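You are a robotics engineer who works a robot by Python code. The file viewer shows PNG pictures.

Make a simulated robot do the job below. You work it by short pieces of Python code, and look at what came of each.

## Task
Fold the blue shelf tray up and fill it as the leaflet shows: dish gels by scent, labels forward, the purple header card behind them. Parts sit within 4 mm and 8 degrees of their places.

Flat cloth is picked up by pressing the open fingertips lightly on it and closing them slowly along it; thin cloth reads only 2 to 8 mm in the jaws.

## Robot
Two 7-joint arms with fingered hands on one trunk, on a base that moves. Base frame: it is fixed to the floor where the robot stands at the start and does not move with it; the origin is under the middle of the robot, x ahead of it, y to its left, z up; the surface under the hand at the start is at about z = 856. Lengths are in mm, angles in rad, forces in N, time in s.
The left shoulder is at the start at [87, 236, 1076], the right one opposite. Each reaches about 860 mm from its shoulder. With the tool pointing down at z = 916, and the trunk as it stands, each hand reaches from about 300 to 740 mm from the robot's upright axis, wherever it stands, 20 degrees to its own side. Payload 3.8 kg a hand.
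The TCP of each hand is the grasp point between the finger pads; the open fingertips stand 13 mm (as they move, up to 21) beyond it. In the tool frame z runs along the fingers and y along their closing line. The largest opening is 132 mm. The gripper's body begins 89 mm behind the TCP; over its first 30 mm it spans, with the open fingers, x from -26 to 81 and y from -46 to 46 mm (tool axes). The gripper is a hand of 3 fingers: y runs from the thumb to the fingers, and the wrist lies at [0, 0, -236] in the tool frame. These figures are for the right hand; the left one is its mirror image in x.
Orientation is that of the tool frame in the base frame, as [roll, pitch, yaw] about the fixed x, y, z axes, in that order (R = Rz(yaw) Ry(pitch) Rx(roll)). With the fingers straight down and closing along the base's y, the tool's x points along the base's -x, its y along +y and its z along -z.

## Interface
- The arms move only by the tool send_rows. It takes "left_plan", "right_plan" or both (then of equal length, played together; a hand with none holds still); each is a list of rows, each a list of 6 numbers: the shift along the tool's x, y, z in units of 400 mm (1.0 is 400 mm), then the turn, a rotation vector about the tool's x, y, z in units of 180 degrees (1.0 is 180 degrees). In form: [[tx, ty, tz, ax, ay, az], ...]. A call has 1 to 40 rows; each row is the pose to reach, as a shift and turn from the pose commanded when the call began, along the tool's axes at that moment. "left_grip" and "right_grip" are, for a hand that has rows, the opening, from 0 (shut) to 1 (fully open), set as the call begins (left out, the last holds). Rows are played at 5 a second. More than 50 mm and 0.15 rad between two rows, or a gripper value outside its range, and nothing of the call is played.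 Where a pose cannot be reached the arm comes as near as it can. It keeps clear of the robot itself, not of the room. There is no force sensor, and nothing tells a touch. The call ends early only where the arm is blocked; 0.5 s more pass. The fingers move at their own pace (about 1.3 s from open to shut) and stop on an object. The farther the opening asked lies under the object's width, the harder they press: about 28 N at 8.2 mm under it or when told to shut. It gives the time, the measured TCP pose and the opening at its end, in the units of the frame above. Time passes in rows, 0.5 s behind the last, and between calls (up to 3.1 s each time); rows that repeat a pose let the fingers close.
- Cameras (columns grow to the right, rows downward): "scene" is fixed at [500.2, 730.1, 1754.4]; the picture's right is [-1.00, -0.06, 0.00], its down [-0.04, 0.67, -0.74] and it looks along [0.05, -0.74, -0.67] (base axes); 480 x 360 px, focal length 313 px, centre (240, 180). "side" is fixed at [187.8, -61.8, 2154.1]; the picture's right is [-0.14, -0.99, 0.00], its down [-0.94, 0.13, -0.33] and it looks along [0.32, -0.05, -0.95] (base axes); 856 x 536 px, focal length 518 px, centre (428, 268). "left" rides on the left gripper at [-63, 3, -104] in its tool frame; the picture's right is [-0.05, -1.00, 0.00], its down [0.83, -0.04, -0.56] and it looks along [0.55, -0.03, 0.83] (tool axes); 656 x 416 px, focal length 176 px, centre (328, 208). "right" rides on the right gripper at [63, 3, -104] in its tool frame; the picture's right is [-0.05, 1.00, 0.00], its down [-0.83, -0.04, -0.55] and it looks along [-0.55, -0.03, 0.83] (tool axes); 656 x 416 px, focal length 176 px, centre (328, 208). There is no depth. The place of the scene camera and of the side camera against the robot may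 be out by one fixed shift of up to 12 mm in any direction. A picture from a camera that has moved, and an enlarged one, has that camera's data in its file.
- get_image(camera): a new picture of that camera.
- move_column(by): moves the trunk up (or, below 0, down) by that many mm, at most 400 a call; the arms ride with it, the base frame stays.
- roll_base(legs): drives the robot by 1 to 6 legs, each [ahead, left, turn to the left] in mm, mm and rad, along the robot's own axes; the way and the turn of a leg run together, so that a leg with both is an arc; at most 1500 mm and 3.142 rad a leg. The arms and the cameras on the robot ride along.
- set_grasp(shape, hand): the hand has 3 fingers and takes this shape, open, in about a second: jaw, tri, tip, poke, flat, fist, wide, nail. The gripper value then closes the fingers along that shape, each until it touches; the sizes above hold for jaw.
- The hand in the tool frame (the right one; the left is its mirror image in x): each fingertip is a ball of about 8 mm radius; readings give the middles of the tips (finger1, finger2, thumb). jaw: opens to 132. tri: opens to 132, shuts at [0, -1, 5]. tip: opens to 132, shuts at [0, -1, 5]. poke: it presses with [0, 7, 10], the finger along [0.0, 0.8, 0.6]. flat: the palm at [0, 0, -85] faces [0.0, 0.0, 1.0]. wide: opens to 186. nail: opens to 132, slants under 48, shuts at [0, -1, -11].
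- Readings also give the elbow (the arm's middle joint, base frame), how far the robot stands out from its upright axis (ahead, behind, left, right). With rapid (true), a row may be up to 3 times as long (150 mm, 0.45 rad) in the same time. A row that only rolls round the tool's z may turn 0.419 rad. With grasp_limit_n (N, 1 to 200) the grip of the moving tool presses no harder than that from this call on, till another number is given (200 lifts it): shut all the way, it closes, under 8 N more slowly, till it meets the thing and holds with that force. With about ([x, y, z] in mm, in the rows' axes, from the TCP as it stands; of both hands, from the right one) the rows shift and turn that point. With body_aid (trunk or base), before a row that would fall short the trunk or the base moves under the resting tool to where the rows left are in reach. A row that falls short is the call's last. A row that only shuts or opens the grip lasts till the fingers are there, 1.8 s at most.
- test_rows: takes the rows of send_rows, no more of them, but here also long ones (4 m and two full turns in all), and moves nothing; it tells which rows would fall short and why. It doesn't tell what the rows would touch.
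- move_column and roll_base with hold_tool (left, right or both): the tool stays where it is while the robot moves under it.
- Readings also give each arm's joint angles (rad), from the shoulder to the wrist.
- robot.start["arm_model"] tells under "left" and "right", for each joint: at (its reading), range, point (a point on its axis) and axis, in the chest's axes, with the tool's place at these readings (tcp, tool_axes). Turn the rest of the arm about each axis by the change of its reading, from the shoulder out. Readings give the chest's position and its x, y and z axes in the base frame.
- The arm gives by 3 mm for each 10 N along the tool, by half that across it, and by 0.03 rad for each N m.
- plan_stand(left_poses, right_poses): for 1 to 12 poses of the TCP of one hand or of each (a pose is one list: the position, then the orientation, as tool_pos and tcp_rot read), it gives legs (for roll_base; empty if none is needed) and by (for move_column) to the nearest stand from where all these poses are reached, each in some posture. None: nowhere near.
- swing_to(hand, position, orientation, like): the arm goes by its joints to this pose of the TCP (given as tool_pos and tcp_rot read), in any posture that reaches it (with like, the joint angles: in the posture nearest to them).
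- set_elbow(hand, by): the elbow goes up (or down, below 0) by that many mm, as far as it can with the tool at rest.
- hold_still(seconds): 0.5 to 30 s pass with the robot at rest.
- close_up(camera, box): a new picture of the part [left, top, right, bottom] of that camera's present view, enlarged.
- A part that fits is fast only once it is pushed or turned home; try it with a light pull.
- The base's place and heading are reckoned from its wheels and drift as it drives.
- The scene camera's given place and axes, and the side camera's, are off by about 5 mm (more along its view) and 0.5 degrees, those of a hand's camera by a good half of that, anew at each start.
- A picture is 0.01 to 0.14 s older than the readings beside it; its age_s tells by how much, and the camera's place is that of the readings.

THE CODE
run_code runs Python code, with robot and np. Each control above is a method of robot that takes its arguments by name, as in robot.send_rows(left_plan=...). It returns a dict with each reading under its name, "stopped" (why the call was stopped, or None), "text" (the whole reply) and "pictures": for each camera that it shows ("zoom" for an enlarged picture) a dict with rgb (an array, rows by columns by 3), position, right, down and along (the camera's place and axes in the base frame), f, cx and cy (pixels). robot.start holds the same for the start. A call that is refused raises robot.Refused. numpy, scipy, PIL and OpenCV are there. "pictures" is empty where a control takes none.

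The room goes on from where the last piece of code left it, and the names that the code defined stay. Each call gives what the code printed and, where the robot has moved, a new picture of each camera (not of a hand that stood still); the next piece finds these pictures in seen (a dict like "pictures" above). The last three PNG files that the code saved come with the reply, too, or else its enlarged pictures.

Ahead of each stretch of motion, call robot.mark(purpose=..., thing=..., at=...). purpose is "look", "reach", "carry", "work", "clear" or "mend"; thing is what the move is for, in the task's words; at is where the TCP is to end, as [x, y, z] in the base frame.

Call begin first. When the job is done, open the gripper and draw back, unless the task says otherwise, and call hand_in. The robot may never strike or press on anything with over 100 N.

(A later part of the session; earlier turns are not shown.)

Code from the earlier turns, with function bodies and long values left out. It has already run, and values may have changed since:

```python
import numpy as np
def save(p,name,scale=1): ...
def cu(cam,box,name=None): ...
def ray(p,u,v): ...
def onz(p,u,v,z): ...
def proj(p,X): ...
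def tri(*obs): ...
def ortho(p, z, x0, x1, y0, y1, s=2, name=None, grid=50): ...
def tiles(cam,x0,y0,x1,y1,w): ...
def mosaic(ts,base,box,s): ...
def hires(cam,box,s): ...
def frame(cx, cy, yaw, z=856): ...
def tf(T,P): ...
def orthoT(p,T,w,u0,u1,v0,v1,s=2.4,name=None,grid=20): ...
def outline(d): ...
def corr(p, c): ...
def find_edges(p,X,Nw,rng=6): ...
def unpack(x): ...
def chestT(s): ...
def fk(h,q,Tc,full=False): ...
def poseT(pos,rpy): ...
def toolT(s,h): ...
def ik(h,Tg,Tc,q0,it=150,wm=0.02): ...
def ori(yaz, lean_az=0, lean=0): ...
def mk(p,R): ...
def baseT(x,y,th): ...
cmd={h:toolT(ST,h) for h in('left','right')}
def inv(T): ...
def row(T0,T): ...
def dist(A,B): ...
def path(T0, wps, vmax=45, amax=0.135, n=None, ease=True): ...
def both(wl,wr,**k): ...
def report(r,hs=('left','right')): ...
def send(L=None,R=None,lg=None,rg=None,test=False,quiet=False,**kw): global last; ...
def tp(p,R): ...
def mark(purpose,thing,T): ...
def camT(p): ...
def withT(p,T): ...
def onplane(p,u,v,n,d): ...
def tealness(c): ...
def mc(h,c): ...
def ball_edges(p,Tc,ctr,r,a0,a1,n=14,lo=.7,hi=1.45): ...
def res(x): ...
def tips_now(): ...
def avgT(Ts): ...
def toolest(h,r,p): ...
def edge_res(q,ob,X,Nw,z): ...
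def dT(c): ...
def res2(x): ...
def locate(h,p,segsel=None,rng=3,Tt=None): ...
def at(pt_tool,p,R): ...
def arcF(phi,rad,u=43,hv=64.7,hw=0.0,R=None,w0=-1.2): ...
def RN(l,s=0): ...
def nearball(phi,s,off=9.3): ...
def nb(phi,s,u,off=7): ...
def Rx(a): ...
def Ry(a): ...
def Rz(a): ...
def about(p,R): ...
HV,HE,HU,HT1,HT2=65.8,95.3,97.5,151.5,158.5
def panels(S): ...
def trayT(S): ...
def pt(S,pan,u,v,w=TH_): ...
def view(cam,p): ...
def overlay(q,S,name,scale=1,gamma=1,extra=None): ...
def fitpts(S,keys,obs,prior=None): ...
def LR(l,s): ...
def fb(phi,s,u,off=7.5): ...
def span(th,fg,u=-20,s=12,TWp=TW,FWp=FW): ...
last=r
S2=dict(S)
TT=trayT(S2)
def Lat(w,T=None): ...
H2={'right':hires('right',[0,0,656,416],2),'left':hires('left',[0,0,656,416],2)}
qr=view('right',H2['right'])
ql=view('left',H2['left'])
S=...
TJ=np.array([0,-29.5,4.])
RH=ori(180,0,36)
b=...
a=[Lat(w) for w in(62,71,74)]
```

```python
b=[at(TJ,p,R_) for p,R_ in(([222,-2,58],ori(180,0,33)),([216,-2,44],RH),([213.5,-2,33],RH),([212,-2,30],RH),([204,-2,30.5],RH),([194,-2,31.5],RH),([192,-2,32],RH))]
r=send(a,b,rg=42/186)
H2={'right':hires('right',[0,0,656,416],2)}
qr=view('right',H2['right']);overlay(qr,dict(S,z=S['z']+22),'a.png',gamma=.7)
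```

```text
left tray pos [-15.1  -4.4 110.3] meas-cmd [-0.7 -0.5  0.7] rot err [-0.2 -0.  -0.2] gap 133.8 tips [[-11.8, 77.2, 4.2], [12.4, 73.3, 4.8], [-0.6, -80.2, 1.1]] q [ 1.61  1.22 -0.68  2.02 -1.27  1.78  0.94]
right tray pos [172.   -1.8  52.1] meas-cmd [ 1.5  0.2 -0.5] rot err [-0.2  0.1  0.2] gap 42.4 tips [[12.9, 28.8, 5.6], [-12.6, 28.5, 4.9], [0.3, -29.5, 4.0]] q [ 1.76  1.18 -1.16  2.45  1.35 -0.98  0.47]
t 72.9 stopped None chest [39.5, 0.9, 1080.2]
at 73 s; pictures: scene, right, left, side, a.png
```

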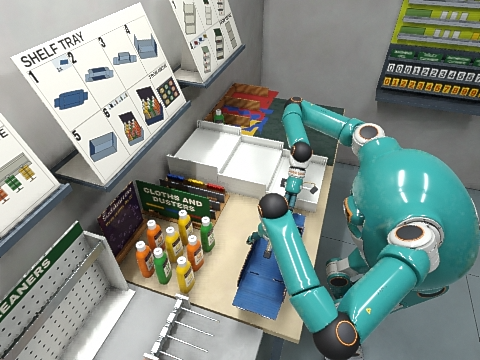

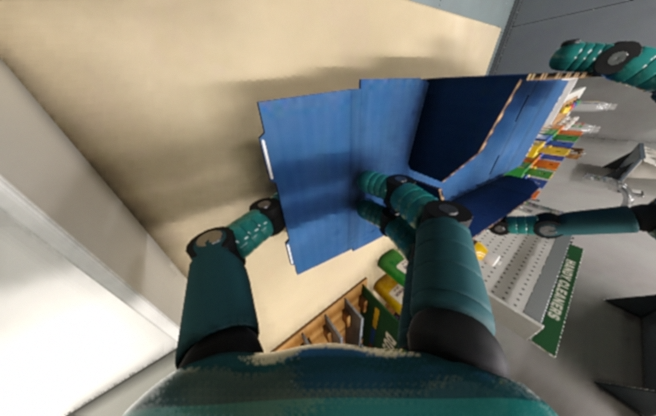

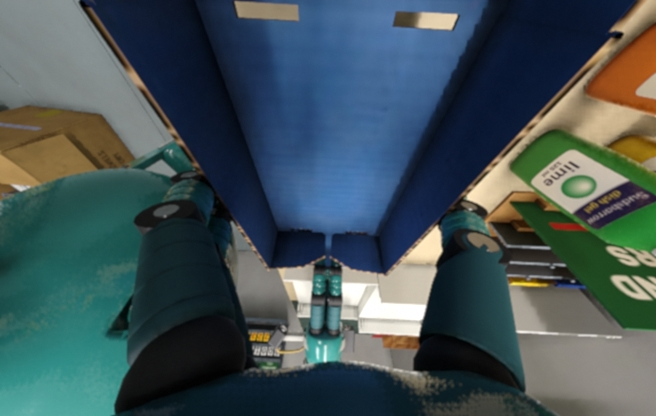

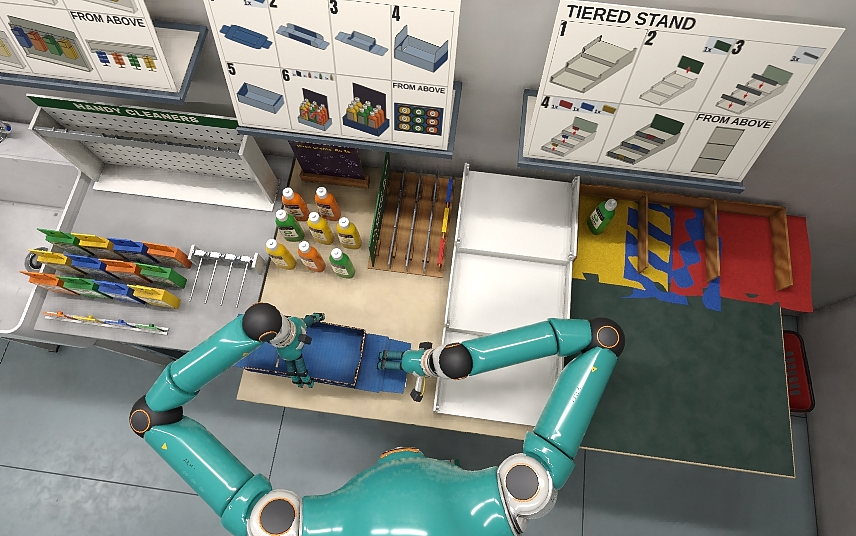

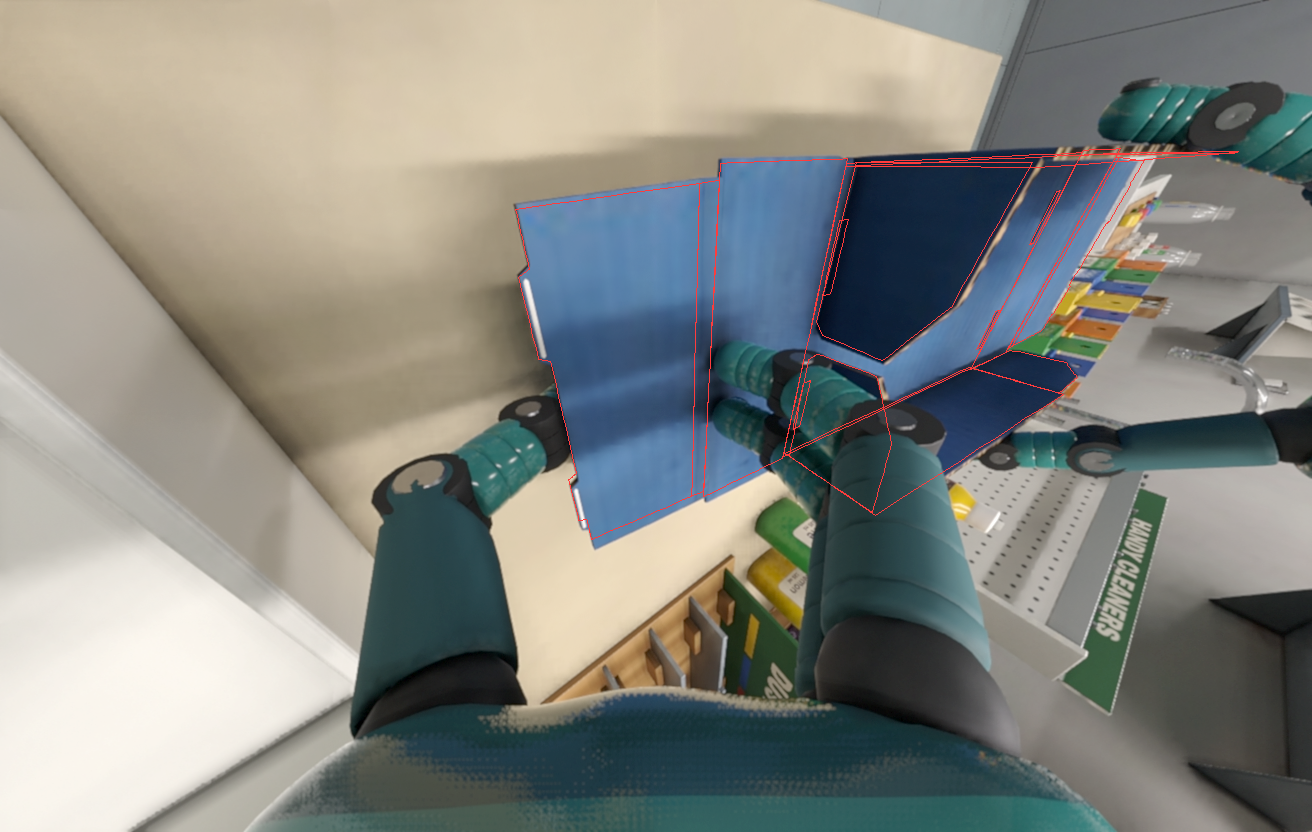

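```python
hs=[62,46,31,20,12,7,3,0,-2];du=[2,5,7,9,10,7,3,-1,-2]
a=[Lat(h) for h in hs];b=[at(TJ,[192+x,-1,32],RH) for x in du]
mark('work','blue shelf tray: right end flap',b[-1])
r=send(a,b)
H2={'right':hires('right',[0,0,656,416],2),'left':hires('left',[0,0,656,416],2)}
S=dict(S2,R1=22)
qr=view('right',H2['right']);ql=view('left',H2['left']);overlay(qr,S,'a.png',gamma=.7);overlay(ql,S,'b.png',gamma=.7)
```

```text
left tray pos [-11.4  -4.3  38.6] meas-cmd [ 2.9 -0.4  5. ] rot err [ 0.1 -0.  -0.2] gap 135.4 tips [[-11.7, 78.2, 3.2], [12.7, 75.0, 3.3], [-0.6, -80.2, 1.1]] q [ 1.46  1.21 -0.73  2.07 -1.42  1.67  0.89]
right tray pos [169.9   0.   51.5] meas-cmd [ 1.4  1.  -1.1] rot err [-0.1  0.1  0.2] gap 41.9 tips [[12.9, 28.8, 5.6], [-12.6, 28.5, 4.9], [0.3, -29.5, 4.0]] q [ 1.76  1.17 -1.16  2.44  1.34 -0.99  0.47]
t 74.9 stopped None chest [38.8, -0.7, 1080.9]
at 75 s; pictures: scene, left, side, a.png, b.png
```

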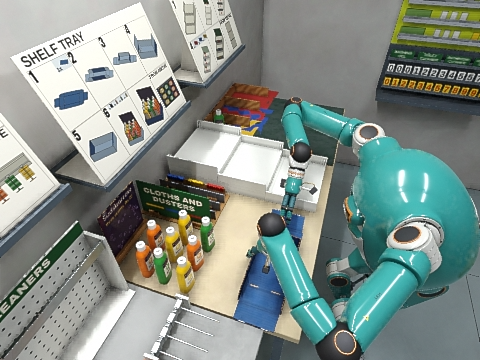

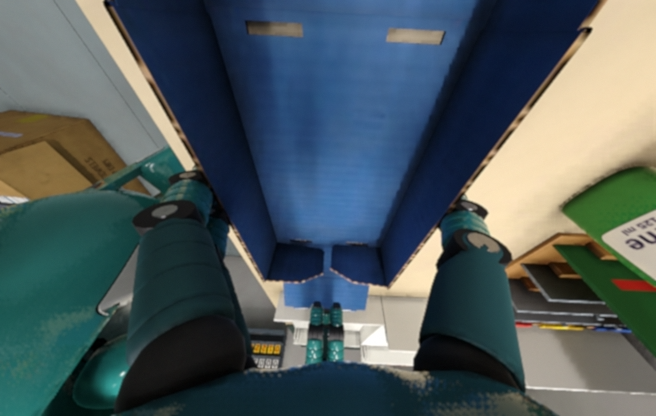

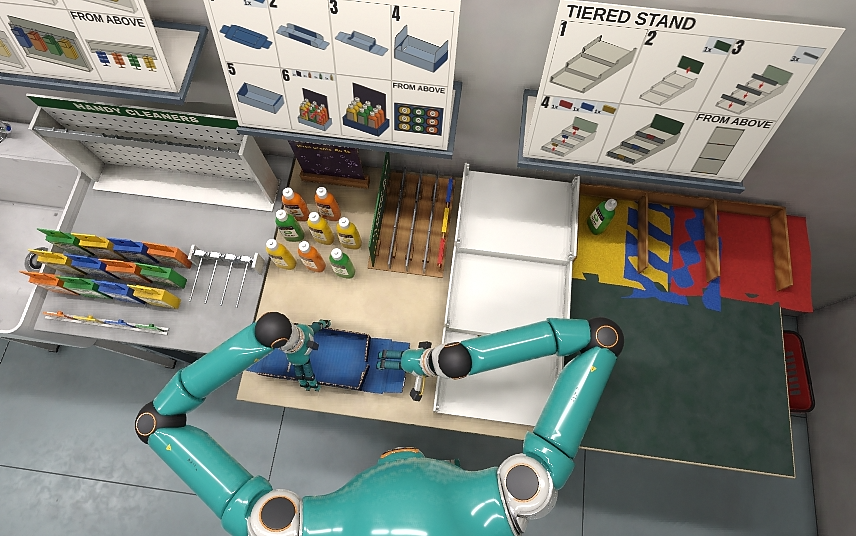

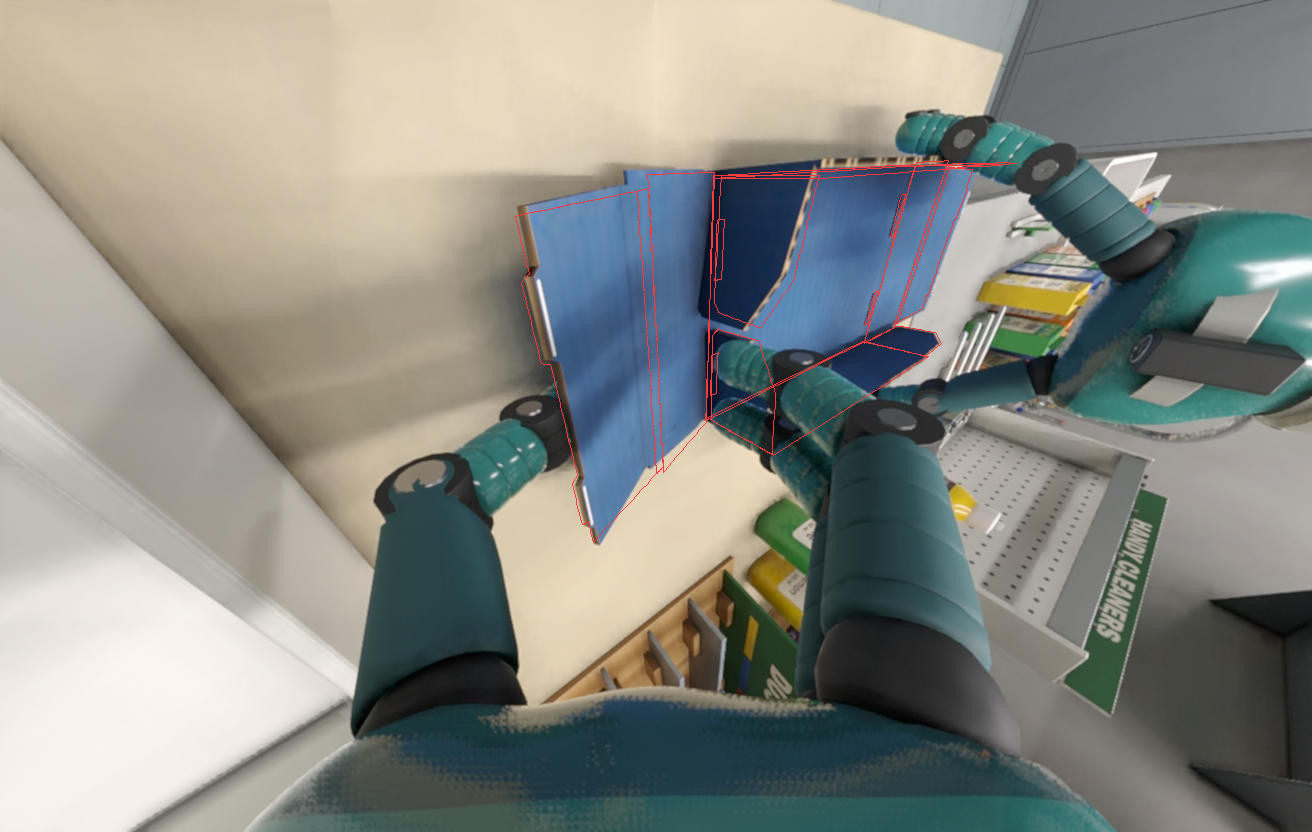

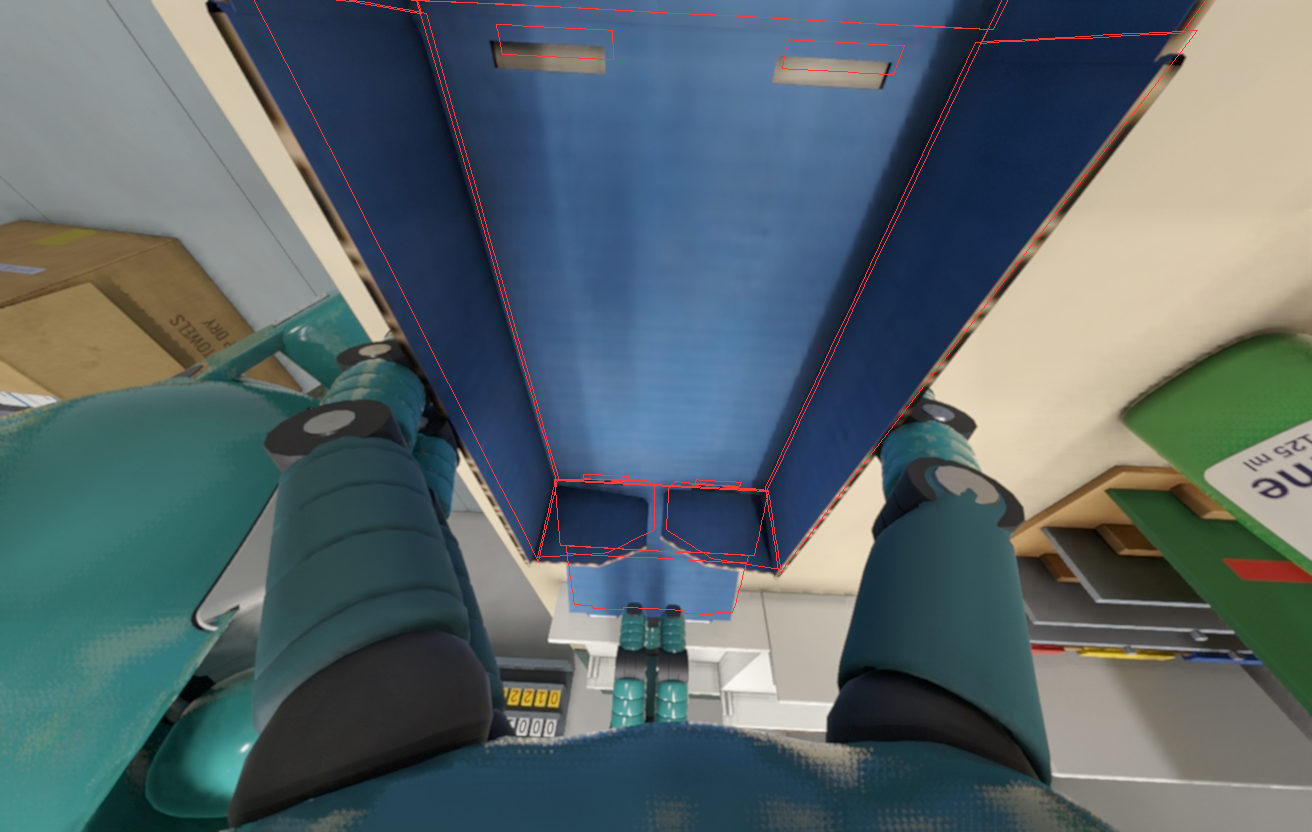

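```python
zr=cu('right',[245,70,445,280]);qz=view('right',zr)
S=fitpts(dict(S,R1=15,R2=8,R3=5,z=850.7),['x','y','yaw','ry','R1','R2','eRF','eRN','F','N'],[(qr,'R3',(209.2,-59.8),(527,205)),(qr,'R3',(209.2,59.8),(602,540)),(qr,'R1',(151.5,-67),(625,171)),(qr,'R1',(151.5,67),(648,469)),(qr,'N',(95.5,-118.4),(822,168)),
 (ql,'base',(-89.4,-48.3),(495,69)),(ql,'base',(-89.4,20.8),(773,83)),(ql,'base',(-89.4,48.3),(884,89)),(ql,'F',(-95.5,118.4),(1170,65)),(ql,'N',(-95.5,-118.4),(221,14)),(ql,'F',(95.5,118.4),(777,573)),(ql,'N',(95.5,-118.4),(530,561)),
 (ql,'eRN',(156.4,-100.6),(647,547)),(ql,'eRF',(156.4,100.6),(661,538)),(qr,'eRN',(156.4,-100.6),(748,331))],prior={'ry':2})
overlay(qz,S,'a.png',1.6,gamma=.6)
zl=cu('left',[250,220,410,320]);overlay(view('left',zl),S,'b.png',1.6,gamma=.6)
```

```text
{'x': 424.27, 'y': 153.91, 'yaw': -16.7, 'N': 88.62, 'F': 91.68, 'R1': 14.65, 'eRF': 84.59, 'eRN': 80.29, 'R2': 16.13, 'R3': 5, 'z': 850.7, 'ry': 0.26} res [0.7 1.7 0.3 1.2 2.3 0.9 0.2 0.3 0.6 0.6 1.2 0.9 1.  1.7 1.4]
at 75 s; pictures: a.png, b.png
```

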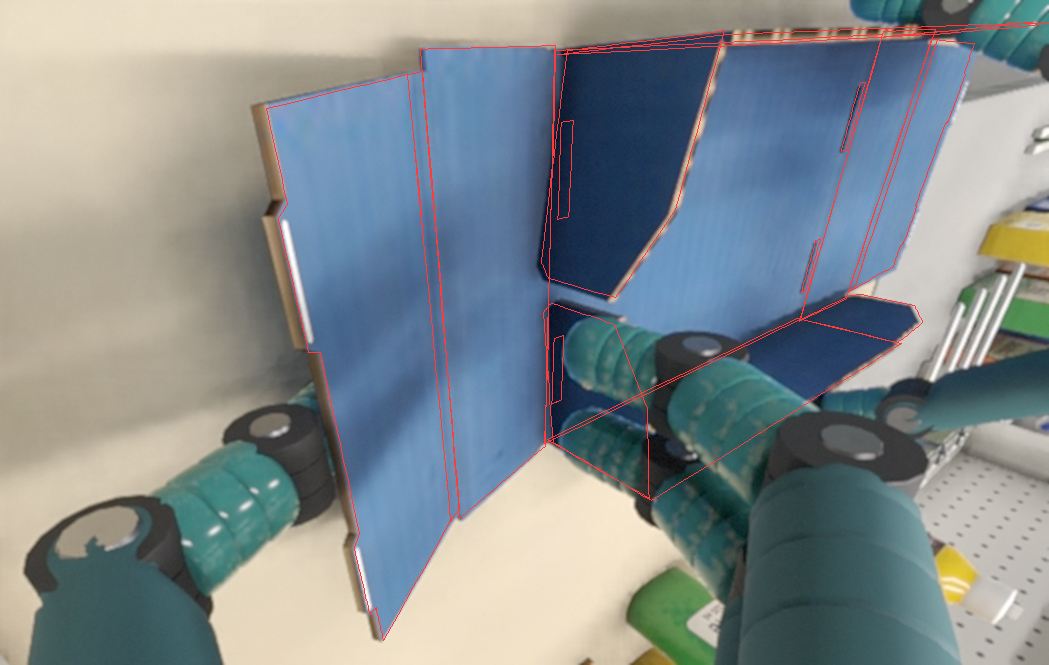

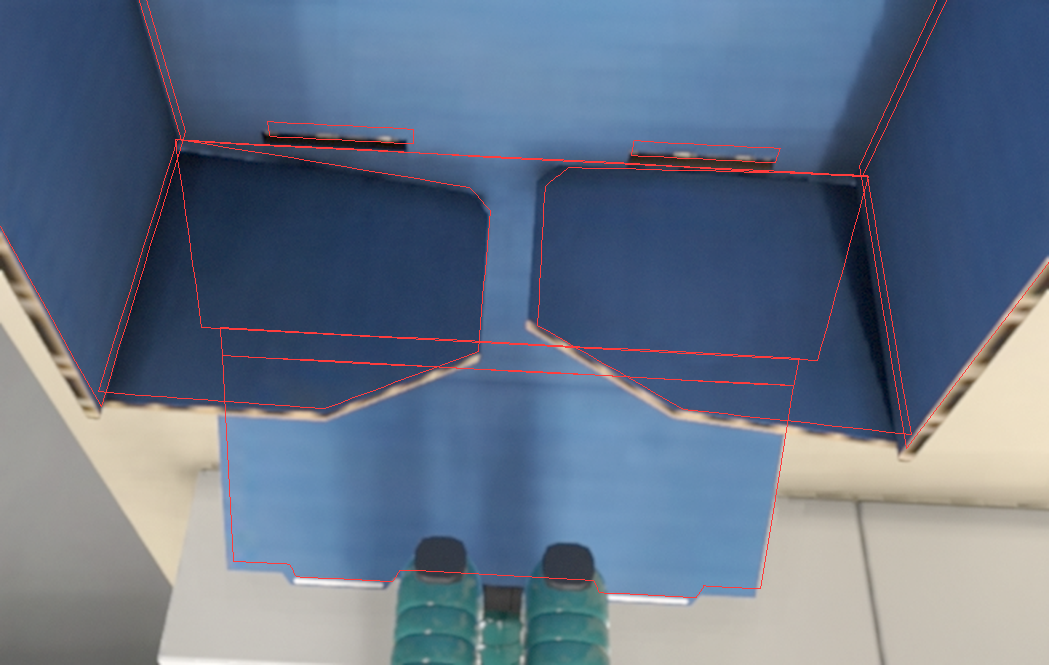

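```python
S.update(ry=0);TT=trayT(S)
Tl_=cmd['left'].copy();Tl_[:3,3]+=TT[:3,:3]@[2.5,0,0]
p0=tf(inv(TT)@cmd['right'],TJ);print(p0)
def eb(ang,r,su=1,v=0): a=np.radians(ang);return np.array([su*(HU+r*np.cos(a))-su*1.0,v,0.75+r*np.sin(a)+0.7])
b=[at(TJ,eb(an,r_),ori(180,0,l)) for an,r_,l in((24,92,36),(30,91,36),(37,90.5,35),(45,90,34),(53,90,32),(60,90,30))]
r=send([Tl_],b)
H2={'right':hires('right',[0,0,656,416],2),'left':hires('left',[0,0,656,416],2)}
S.update(R1=62,R2=4,R3=4,eRF=88,eRN=88)
qr=view('right',H2['right']);ql=view('left',H2['left']);overlay(qr,S,'a.png',gamma=.7);overlay(ql,S,'b.png',gamma=.7)
```

```text
[187.58   0.46  32.  ]
left tray pos [-13.9  -0.9  37.3] meas-cmd [0.4 1.5 3.7] rot err [-0.1  0.1 -0.2] gap 136.0 tips [[-12.2, 78.6, 2.7], [12.5, 76.5, 4.0], [-0.2, -80.7, 1.3]] q [ 1.48  1.21 -0.73  2.08 -1.41  1.68  0.9 ]
right tray pos [118.1  -0.8  96.2] meas-cmd [ 0.2 -0.8 -1.4] rot err [ 0.1 -0.1  0.3] gap 41.5 tips [[12.9, 28.8, 5.6], [-12.6, 28.5, 4.9], [0.3, -29.5, 4.0]] q [ 2.01  0.97 -1.16  2.25  1.54 -1.16  0.5 ]
t 76.6 stopped None chest [40.1, -0.0, 1077.0]
at 77 s; pictures: scene, right, side, a.png, b.png
```

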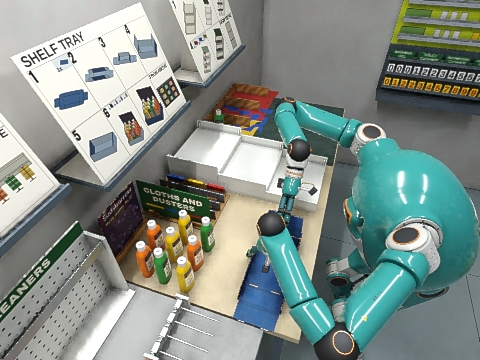

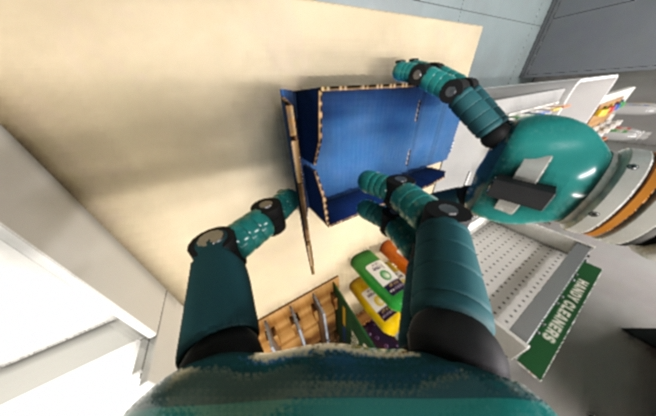

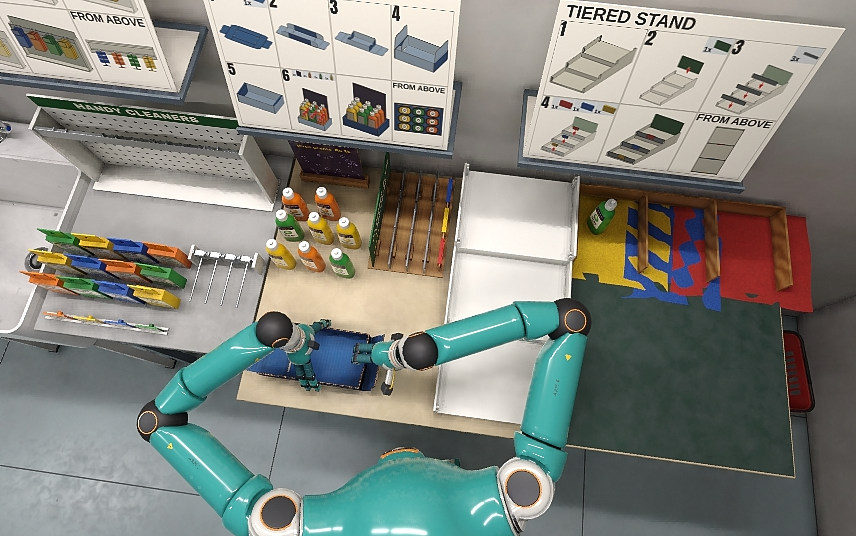

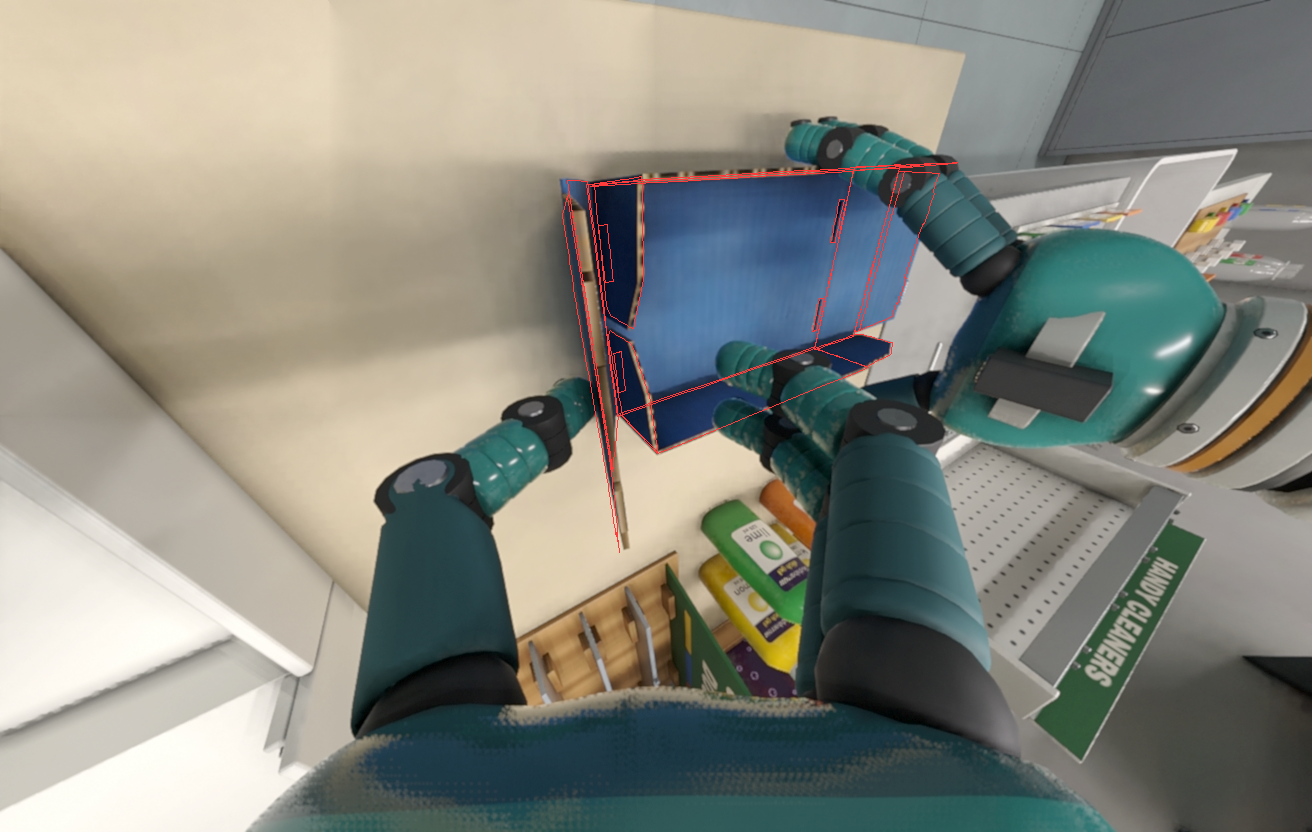

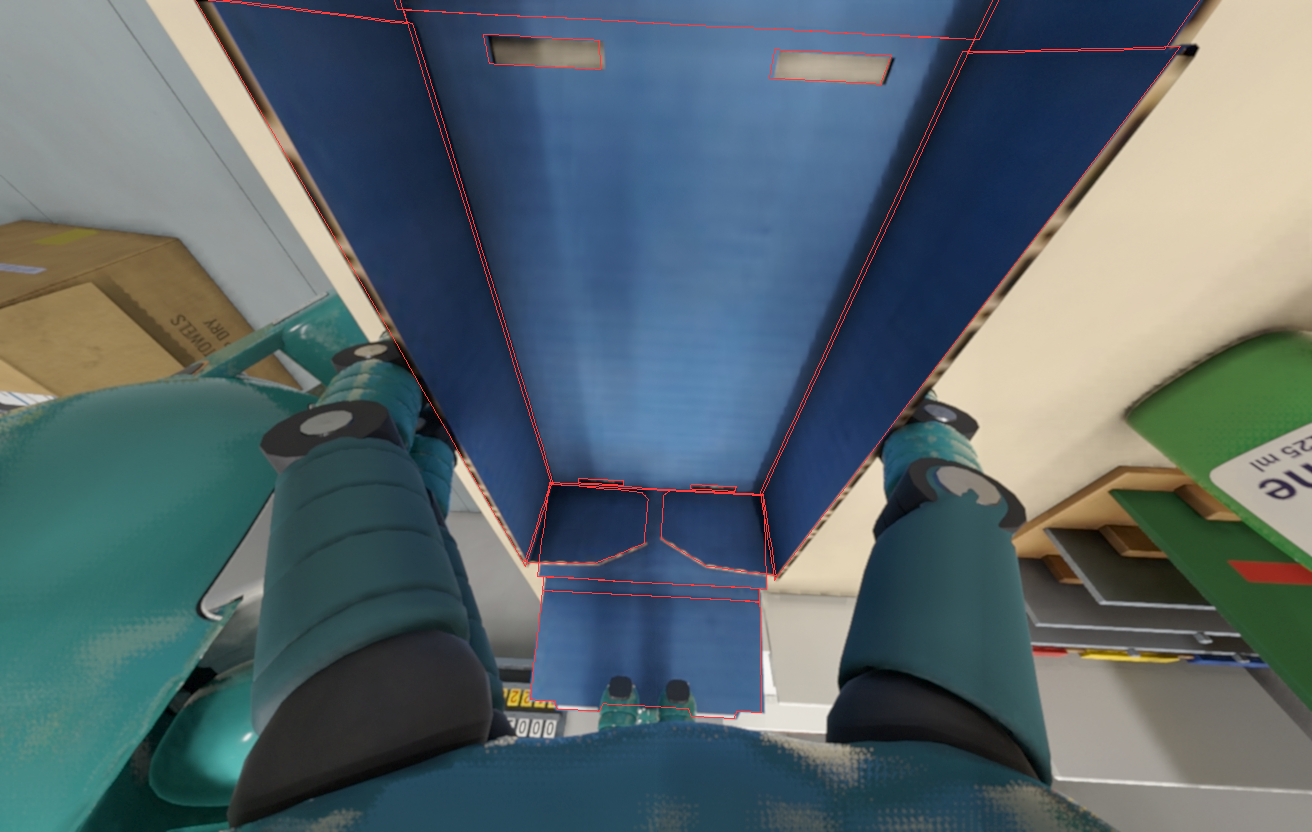

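```python
TJ=np.array([0,-15.5,4.]);FJ=np.array([0,15,4.8])
def rb(psi,s2=41,su=1,off=9):
    a=np.radians(psi);return np.array([su*(HU-s2*np.sin(a)+off*np.cos(a))-su*.7,0,54.75+s2*np.cos(a)+off*np.sin(a)+.7])
b=[at(TJ,eb(an,r_),ori(180,0,l)) for an,r_,l in((68,91,30),(74,93,31),(80,95,32),(85,96,33))]+[at(TJ,rb(p),ori(180,0,l)) for p,l in((12,34),(26,35),(40,35))]
mark('work','blue shelf tray: roll the right end over',at(TJ,rb(90),ori(180,0,35)))
r=send(None,b,rg=14/186)
H2={'right':hires('right',[0,0,656,416],2),'left':hires('left',[0,0,656,416],2)}
S.update(R1=90,R2=28,R3=15,eRF=90,eRN=90)
qr=view('right',H2['right']);ql=view('left',H2['left']);overlay(qr,S,'a.png',gamma=.7);overlay(ql,S,'b.png',gamma=.7)
print(last['left_finger_gap'],tf(inv(TT),last['left_tool_pos']))
```

```text
right tray pos [ 68.4   0.3 104.8] meas-cmd [ 1.5  0.3 -0. ] rot err [ 0.  -0.4  0.2] gap 8.9 tips [[12.0, 5.4, 3.5], [-12.4, 7.3, 2.9], [0.5, -6.1, 0.1]] q [ 2.01  0.86 -1.16  2.15  1.46 -1.11  0.52]
t 78.4 stopped None chest [39.9, -0.0, 1077.0]
135.4 [-13.85  -0.78  37.3 ]
at 78 s; pictures: scene, right, side, a.png, b.png
```

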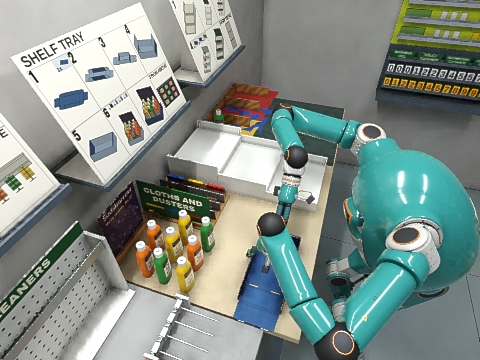

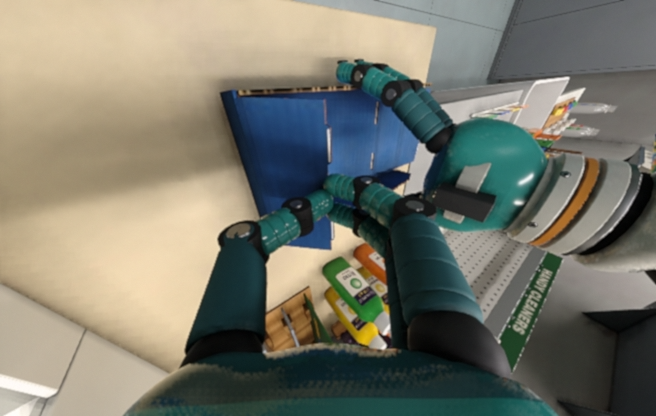

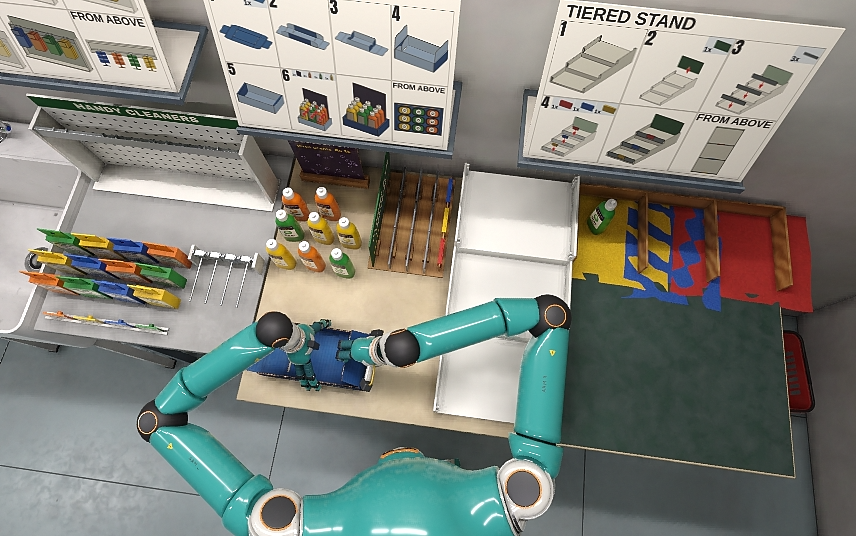

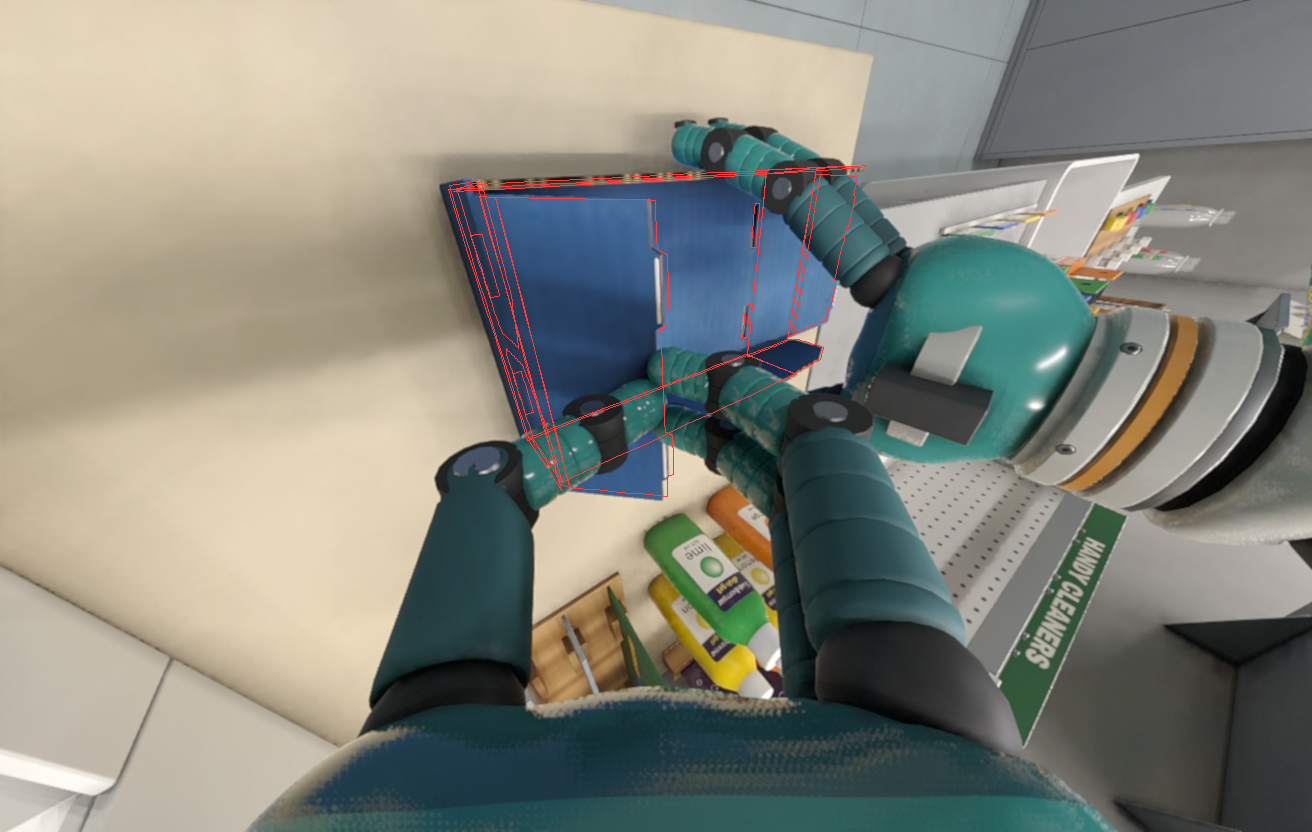

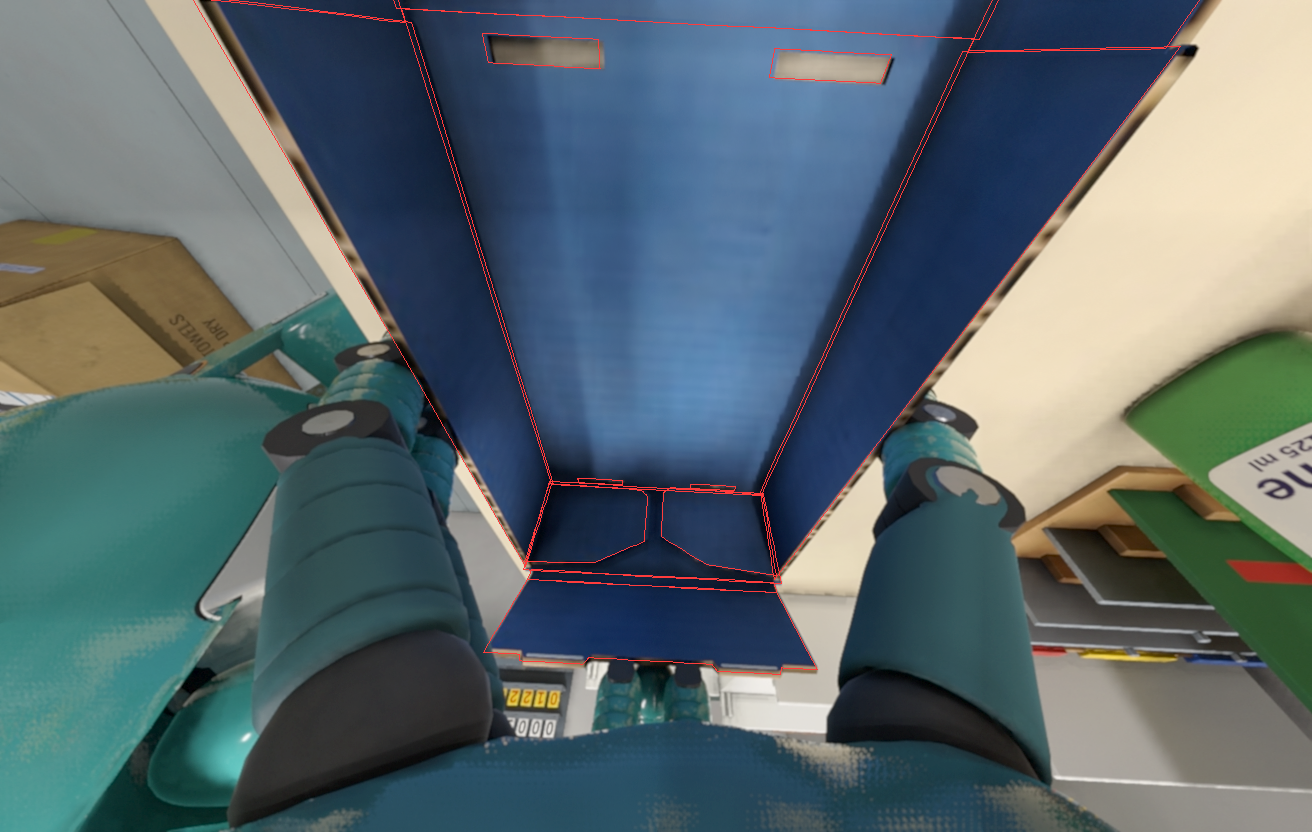

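```python
ps=robot.get_image(camera='scene')['pictures']['scene'];qs=view('scene',ps)
c=proj(qs,tf(TT,[(40,0,50)]))[0];print(c)
box=[int(c[0]-50),int(c[1]-40),int(c[0]+50),int(c[1]+35)]
z=cu('scene',box);overlay(view('scene',z),S,'a.png',scale=2)
pr=robot.get_image(camera='right')['pictures']['right'];save(pr,'b.png',2)
pl=robot.get_image(camera='left')['pictures']['left'];overlay(view('left',pl),S,'c.png',scale=2)
print(TT, TJ, FJ)
print(inv(TT)@cmd['right'])
print(inv(TT)@cmd['left'])
```

```text
[277.36 246.52]
[[ -0.29   0.96   0.   424.27]
 [ -0.96  -0.29   0.   153.91]
 [  0.     0.     1.   850.7 ]
 [  0.     0.     0.     1.  ]] [  0.  -15.5   4. ] [ 0.  15.   4.8]
[[ -0.    -0.82  -0.57  66.94]
 [ -1.     0.    -0.     0.  ]
 [  0.     0.57  -0.82 104.81]
 [  0.     0.     0.     1.  ]]
[[  0.98  -0.01   0.21 -14.27]
 [ -0.    -1.    -0.03  -2.42]
 [  0.21   0.03  -0.98  33.56]
 [  0.     0.     0.     1.  ]]
at 78 s; pictures: a.png, b.png, c.png
```

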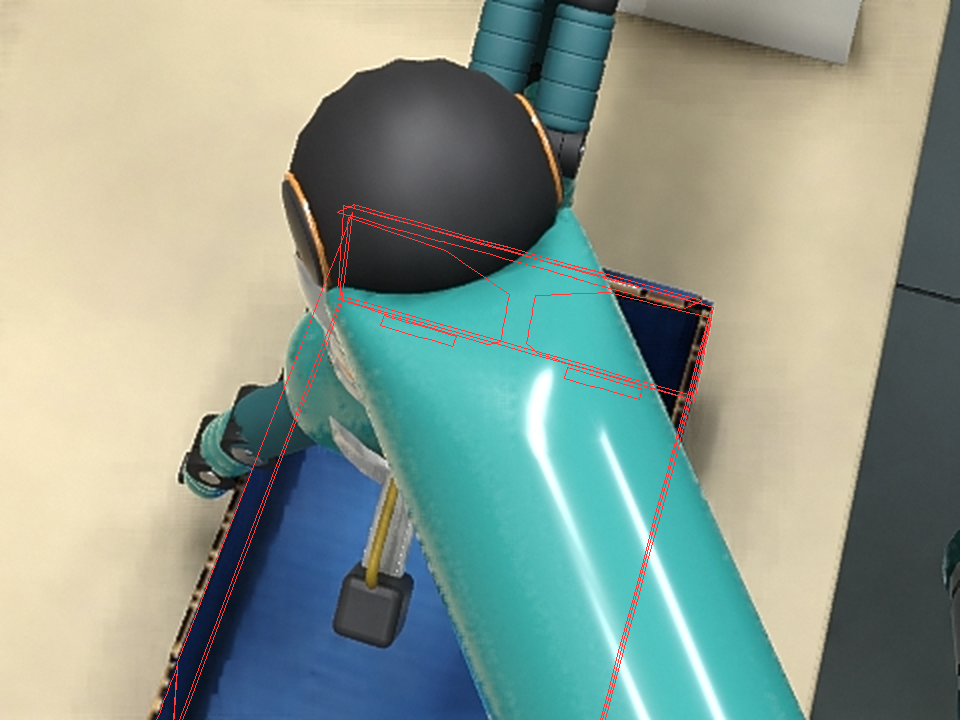

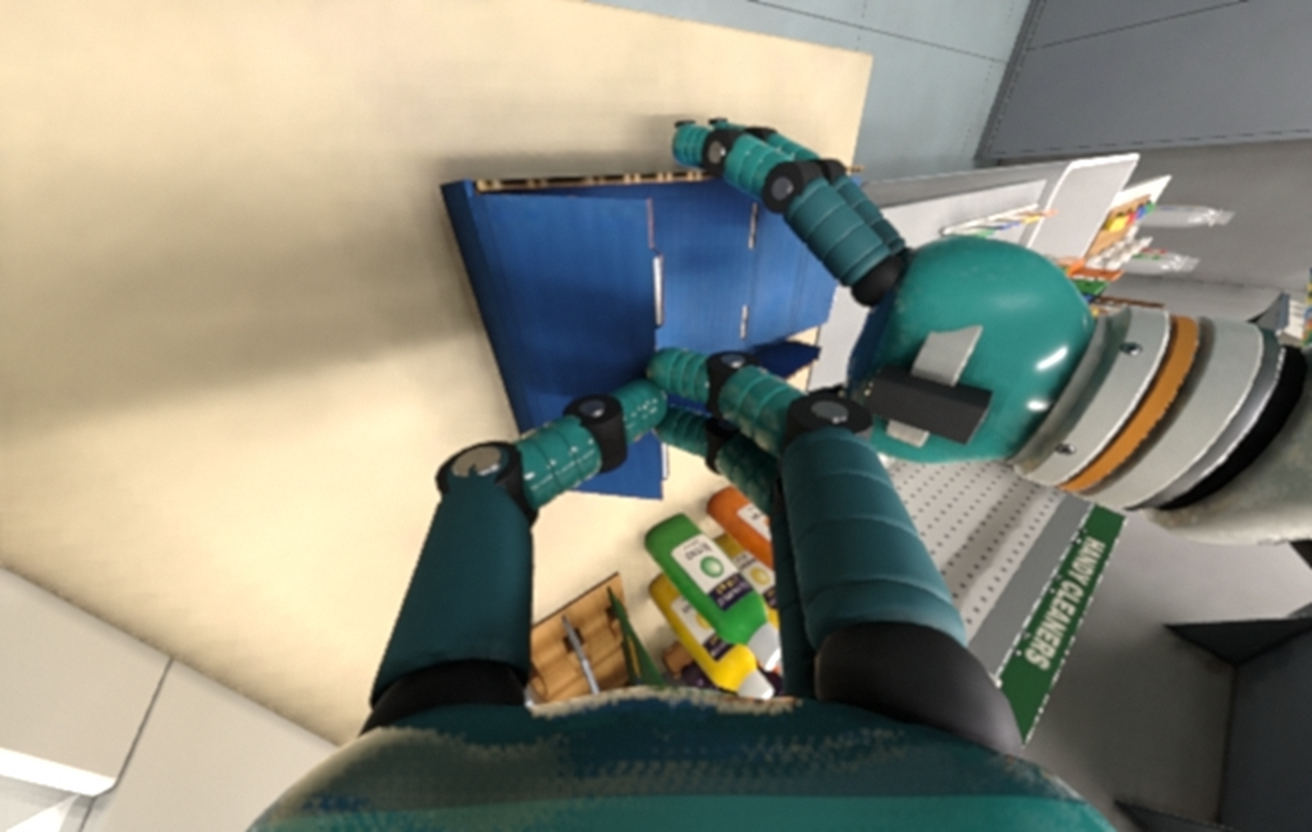

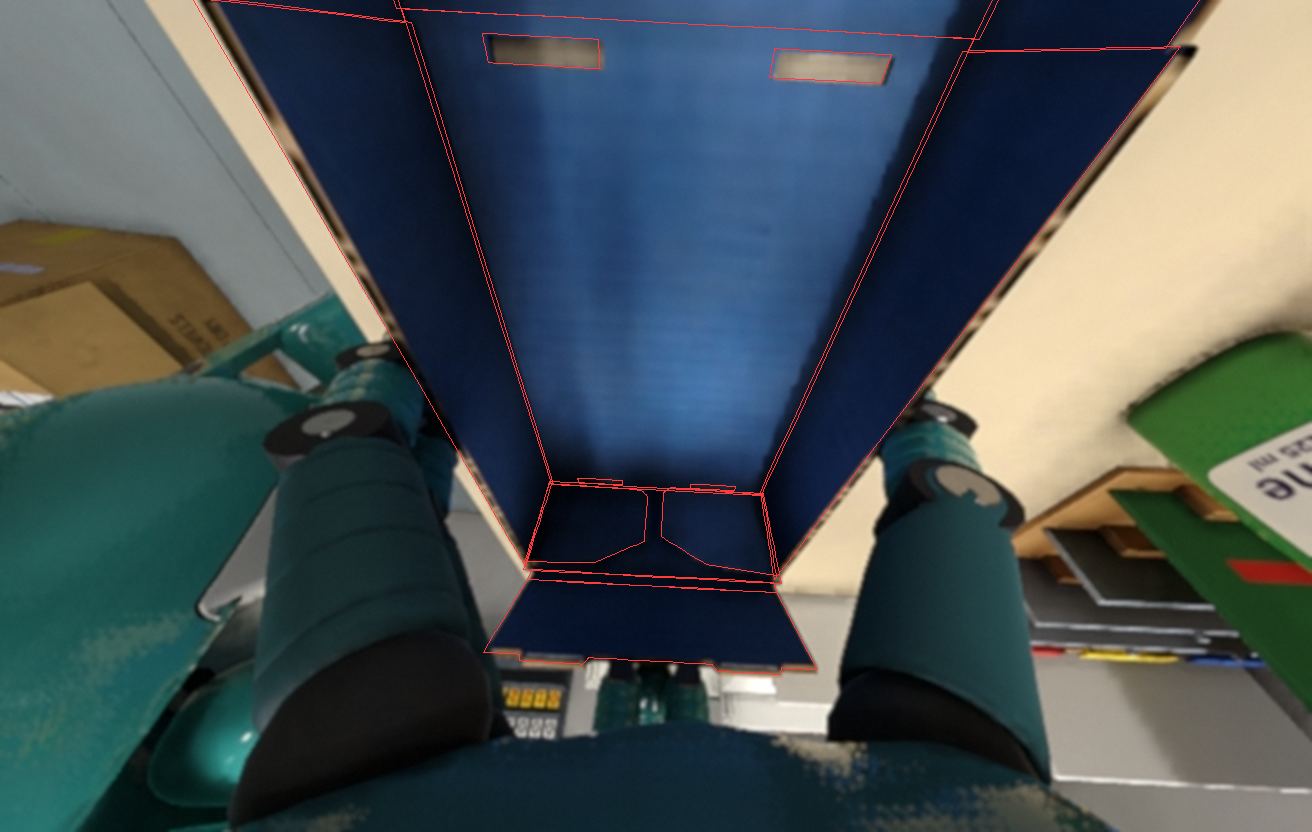

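```python
def fb(psi,s,off=8.75,su=1,r3=10):
    R2=min(psi-r3,92);a=np.radians(R2);b=np.radians(psi)
    u=HU-7*np.sin(a)-s*np.sin(b)+off*np.cos(b);w=54.75+7*np.cos(a)+s*np.cos(b)+off*np.sin(b)
    return np.array([su*u,0,w])
TB=np.array([0,-6.1,0.1]);FB=np.array([0,6.3,3.2])
O=lambda l:ori(180,0,l)
wps=[at(TB,fb(55,45,10,r3=13),O(35)),at(TB,fb(68,44,9),O(35)),at(TB,fb(80,37),O(33)),at(TB,fb(86,25),O(22)),at(FB,fb(84,32),O(8)),at(FB,fb(82,30),O(0))]
for w in [cmd['right']]+wps:
    Tw=inv(TT)@w;print(Tw[:3,3].round(1),tf(Tw,[TB,FB]).round(1).tolist())
P=path(cmd['right'],wps,vmax=12,amax=0.1);print(len(P))
send(R=P,test=True)
```

```text
[ 66.9   0.  104.8] [[71.9, -0.0, 101.2], [59.9, 0.0, 105.8]]
[56.8  0.  97.5] [[61.7, -0.0, 94.0], [49.8, 0.0, 98.5]]
[49.2  0.  86.9] [[54.1, 0.0, 83.3], [42.2, 0.0, 87.9]]
[50.9  0.  75.6] [[56.0, -0.0, 72.2], [43.9, 0.0, 76.3]]
[60.8  0.  69.3] [[66.4, -0.0, 66.9], [53.7, 0.0, 68.7]]
[66.5  0.  71. ] [[72.6, -0.0, 70.1], [59.9, 0.0, 68.7]]
[68.7  0.  73. ] [[74.8, -0.0, 72.9], [62.4, 0.0, 69.8]]
10
every row is in reach
right fingertips at the last pose, as now bent (base frame): [[394.0, 97.0, 921.0], [418.0, 91.0, 921.0], [402.0, 82.0, 924.0]]
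at 78 s; pictures: scene, side
```

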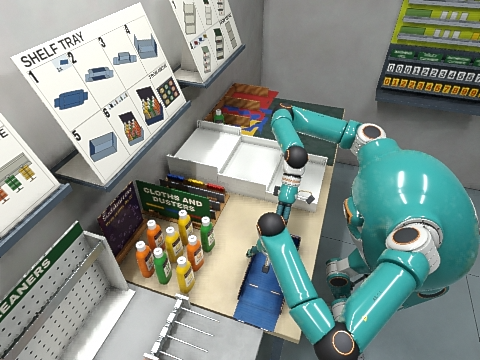

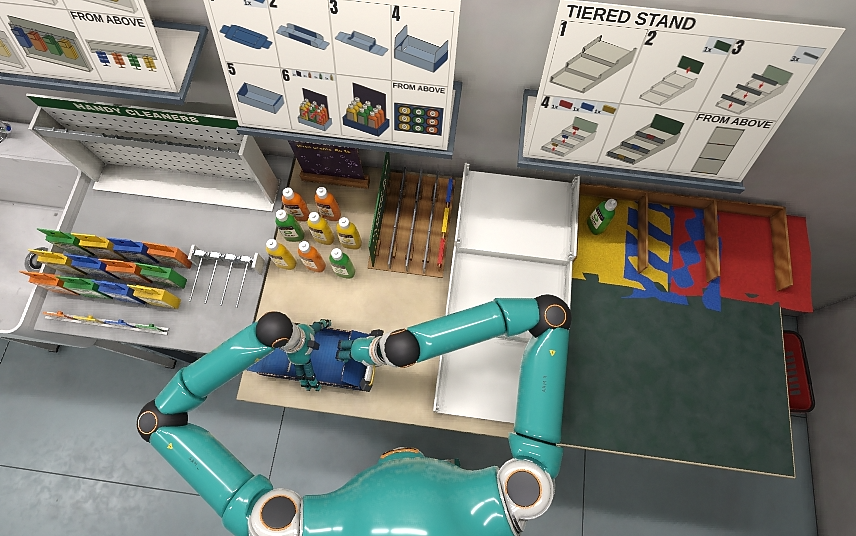

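```python
mark('work','right inner flap of the shelf tray',P[-1])
r=send(R=P);report(r,['left'])
pl=robot.get_image(camera='left')['pictures']['left'];S.update(R2=72,R3=10);overlay(view('left',pl),S,'c.png',scale=2)
pr=robot.get_image(camera='right')['pictures']['right'];overlay(view('right',pr),S,'b.png',scale=2)
```

```text
right tray pos [69.4  1.  75.2] meas-cmd [0.8 1.  2.2] rot err [-0.1 -0.1  0.1] gap 15.1 tips [[12.3, 15.0, 4.4], [-11.8, 15.2, 4.8], [0.2, -18.6, 5.4]] q [ 2.22  0.51 -1.32  1.68  1.78 -1.57  0.38]
t 80.9 stopped None chest [39.4, 1.0, 1076.9]
left tray pos [-13.6  -0.6  37. ] meas-cmd [0.7 1.8 3.4] rot err [ 0.1 -0.  -0.2] gap 135.2 tips [[-11.9, 77.4, 3.3], [11.6, 75.8, 4.1], [-0.2, -80.7, 1.3]] q [ 1.48  1.21 -0.73  2.08 -1.41  1.68  0.9 ]
t 80.9 stopped None chest [39.4, 1.0, 1076.9]
at 82 s; pictures: scene, right, side, c.png, b.png
```

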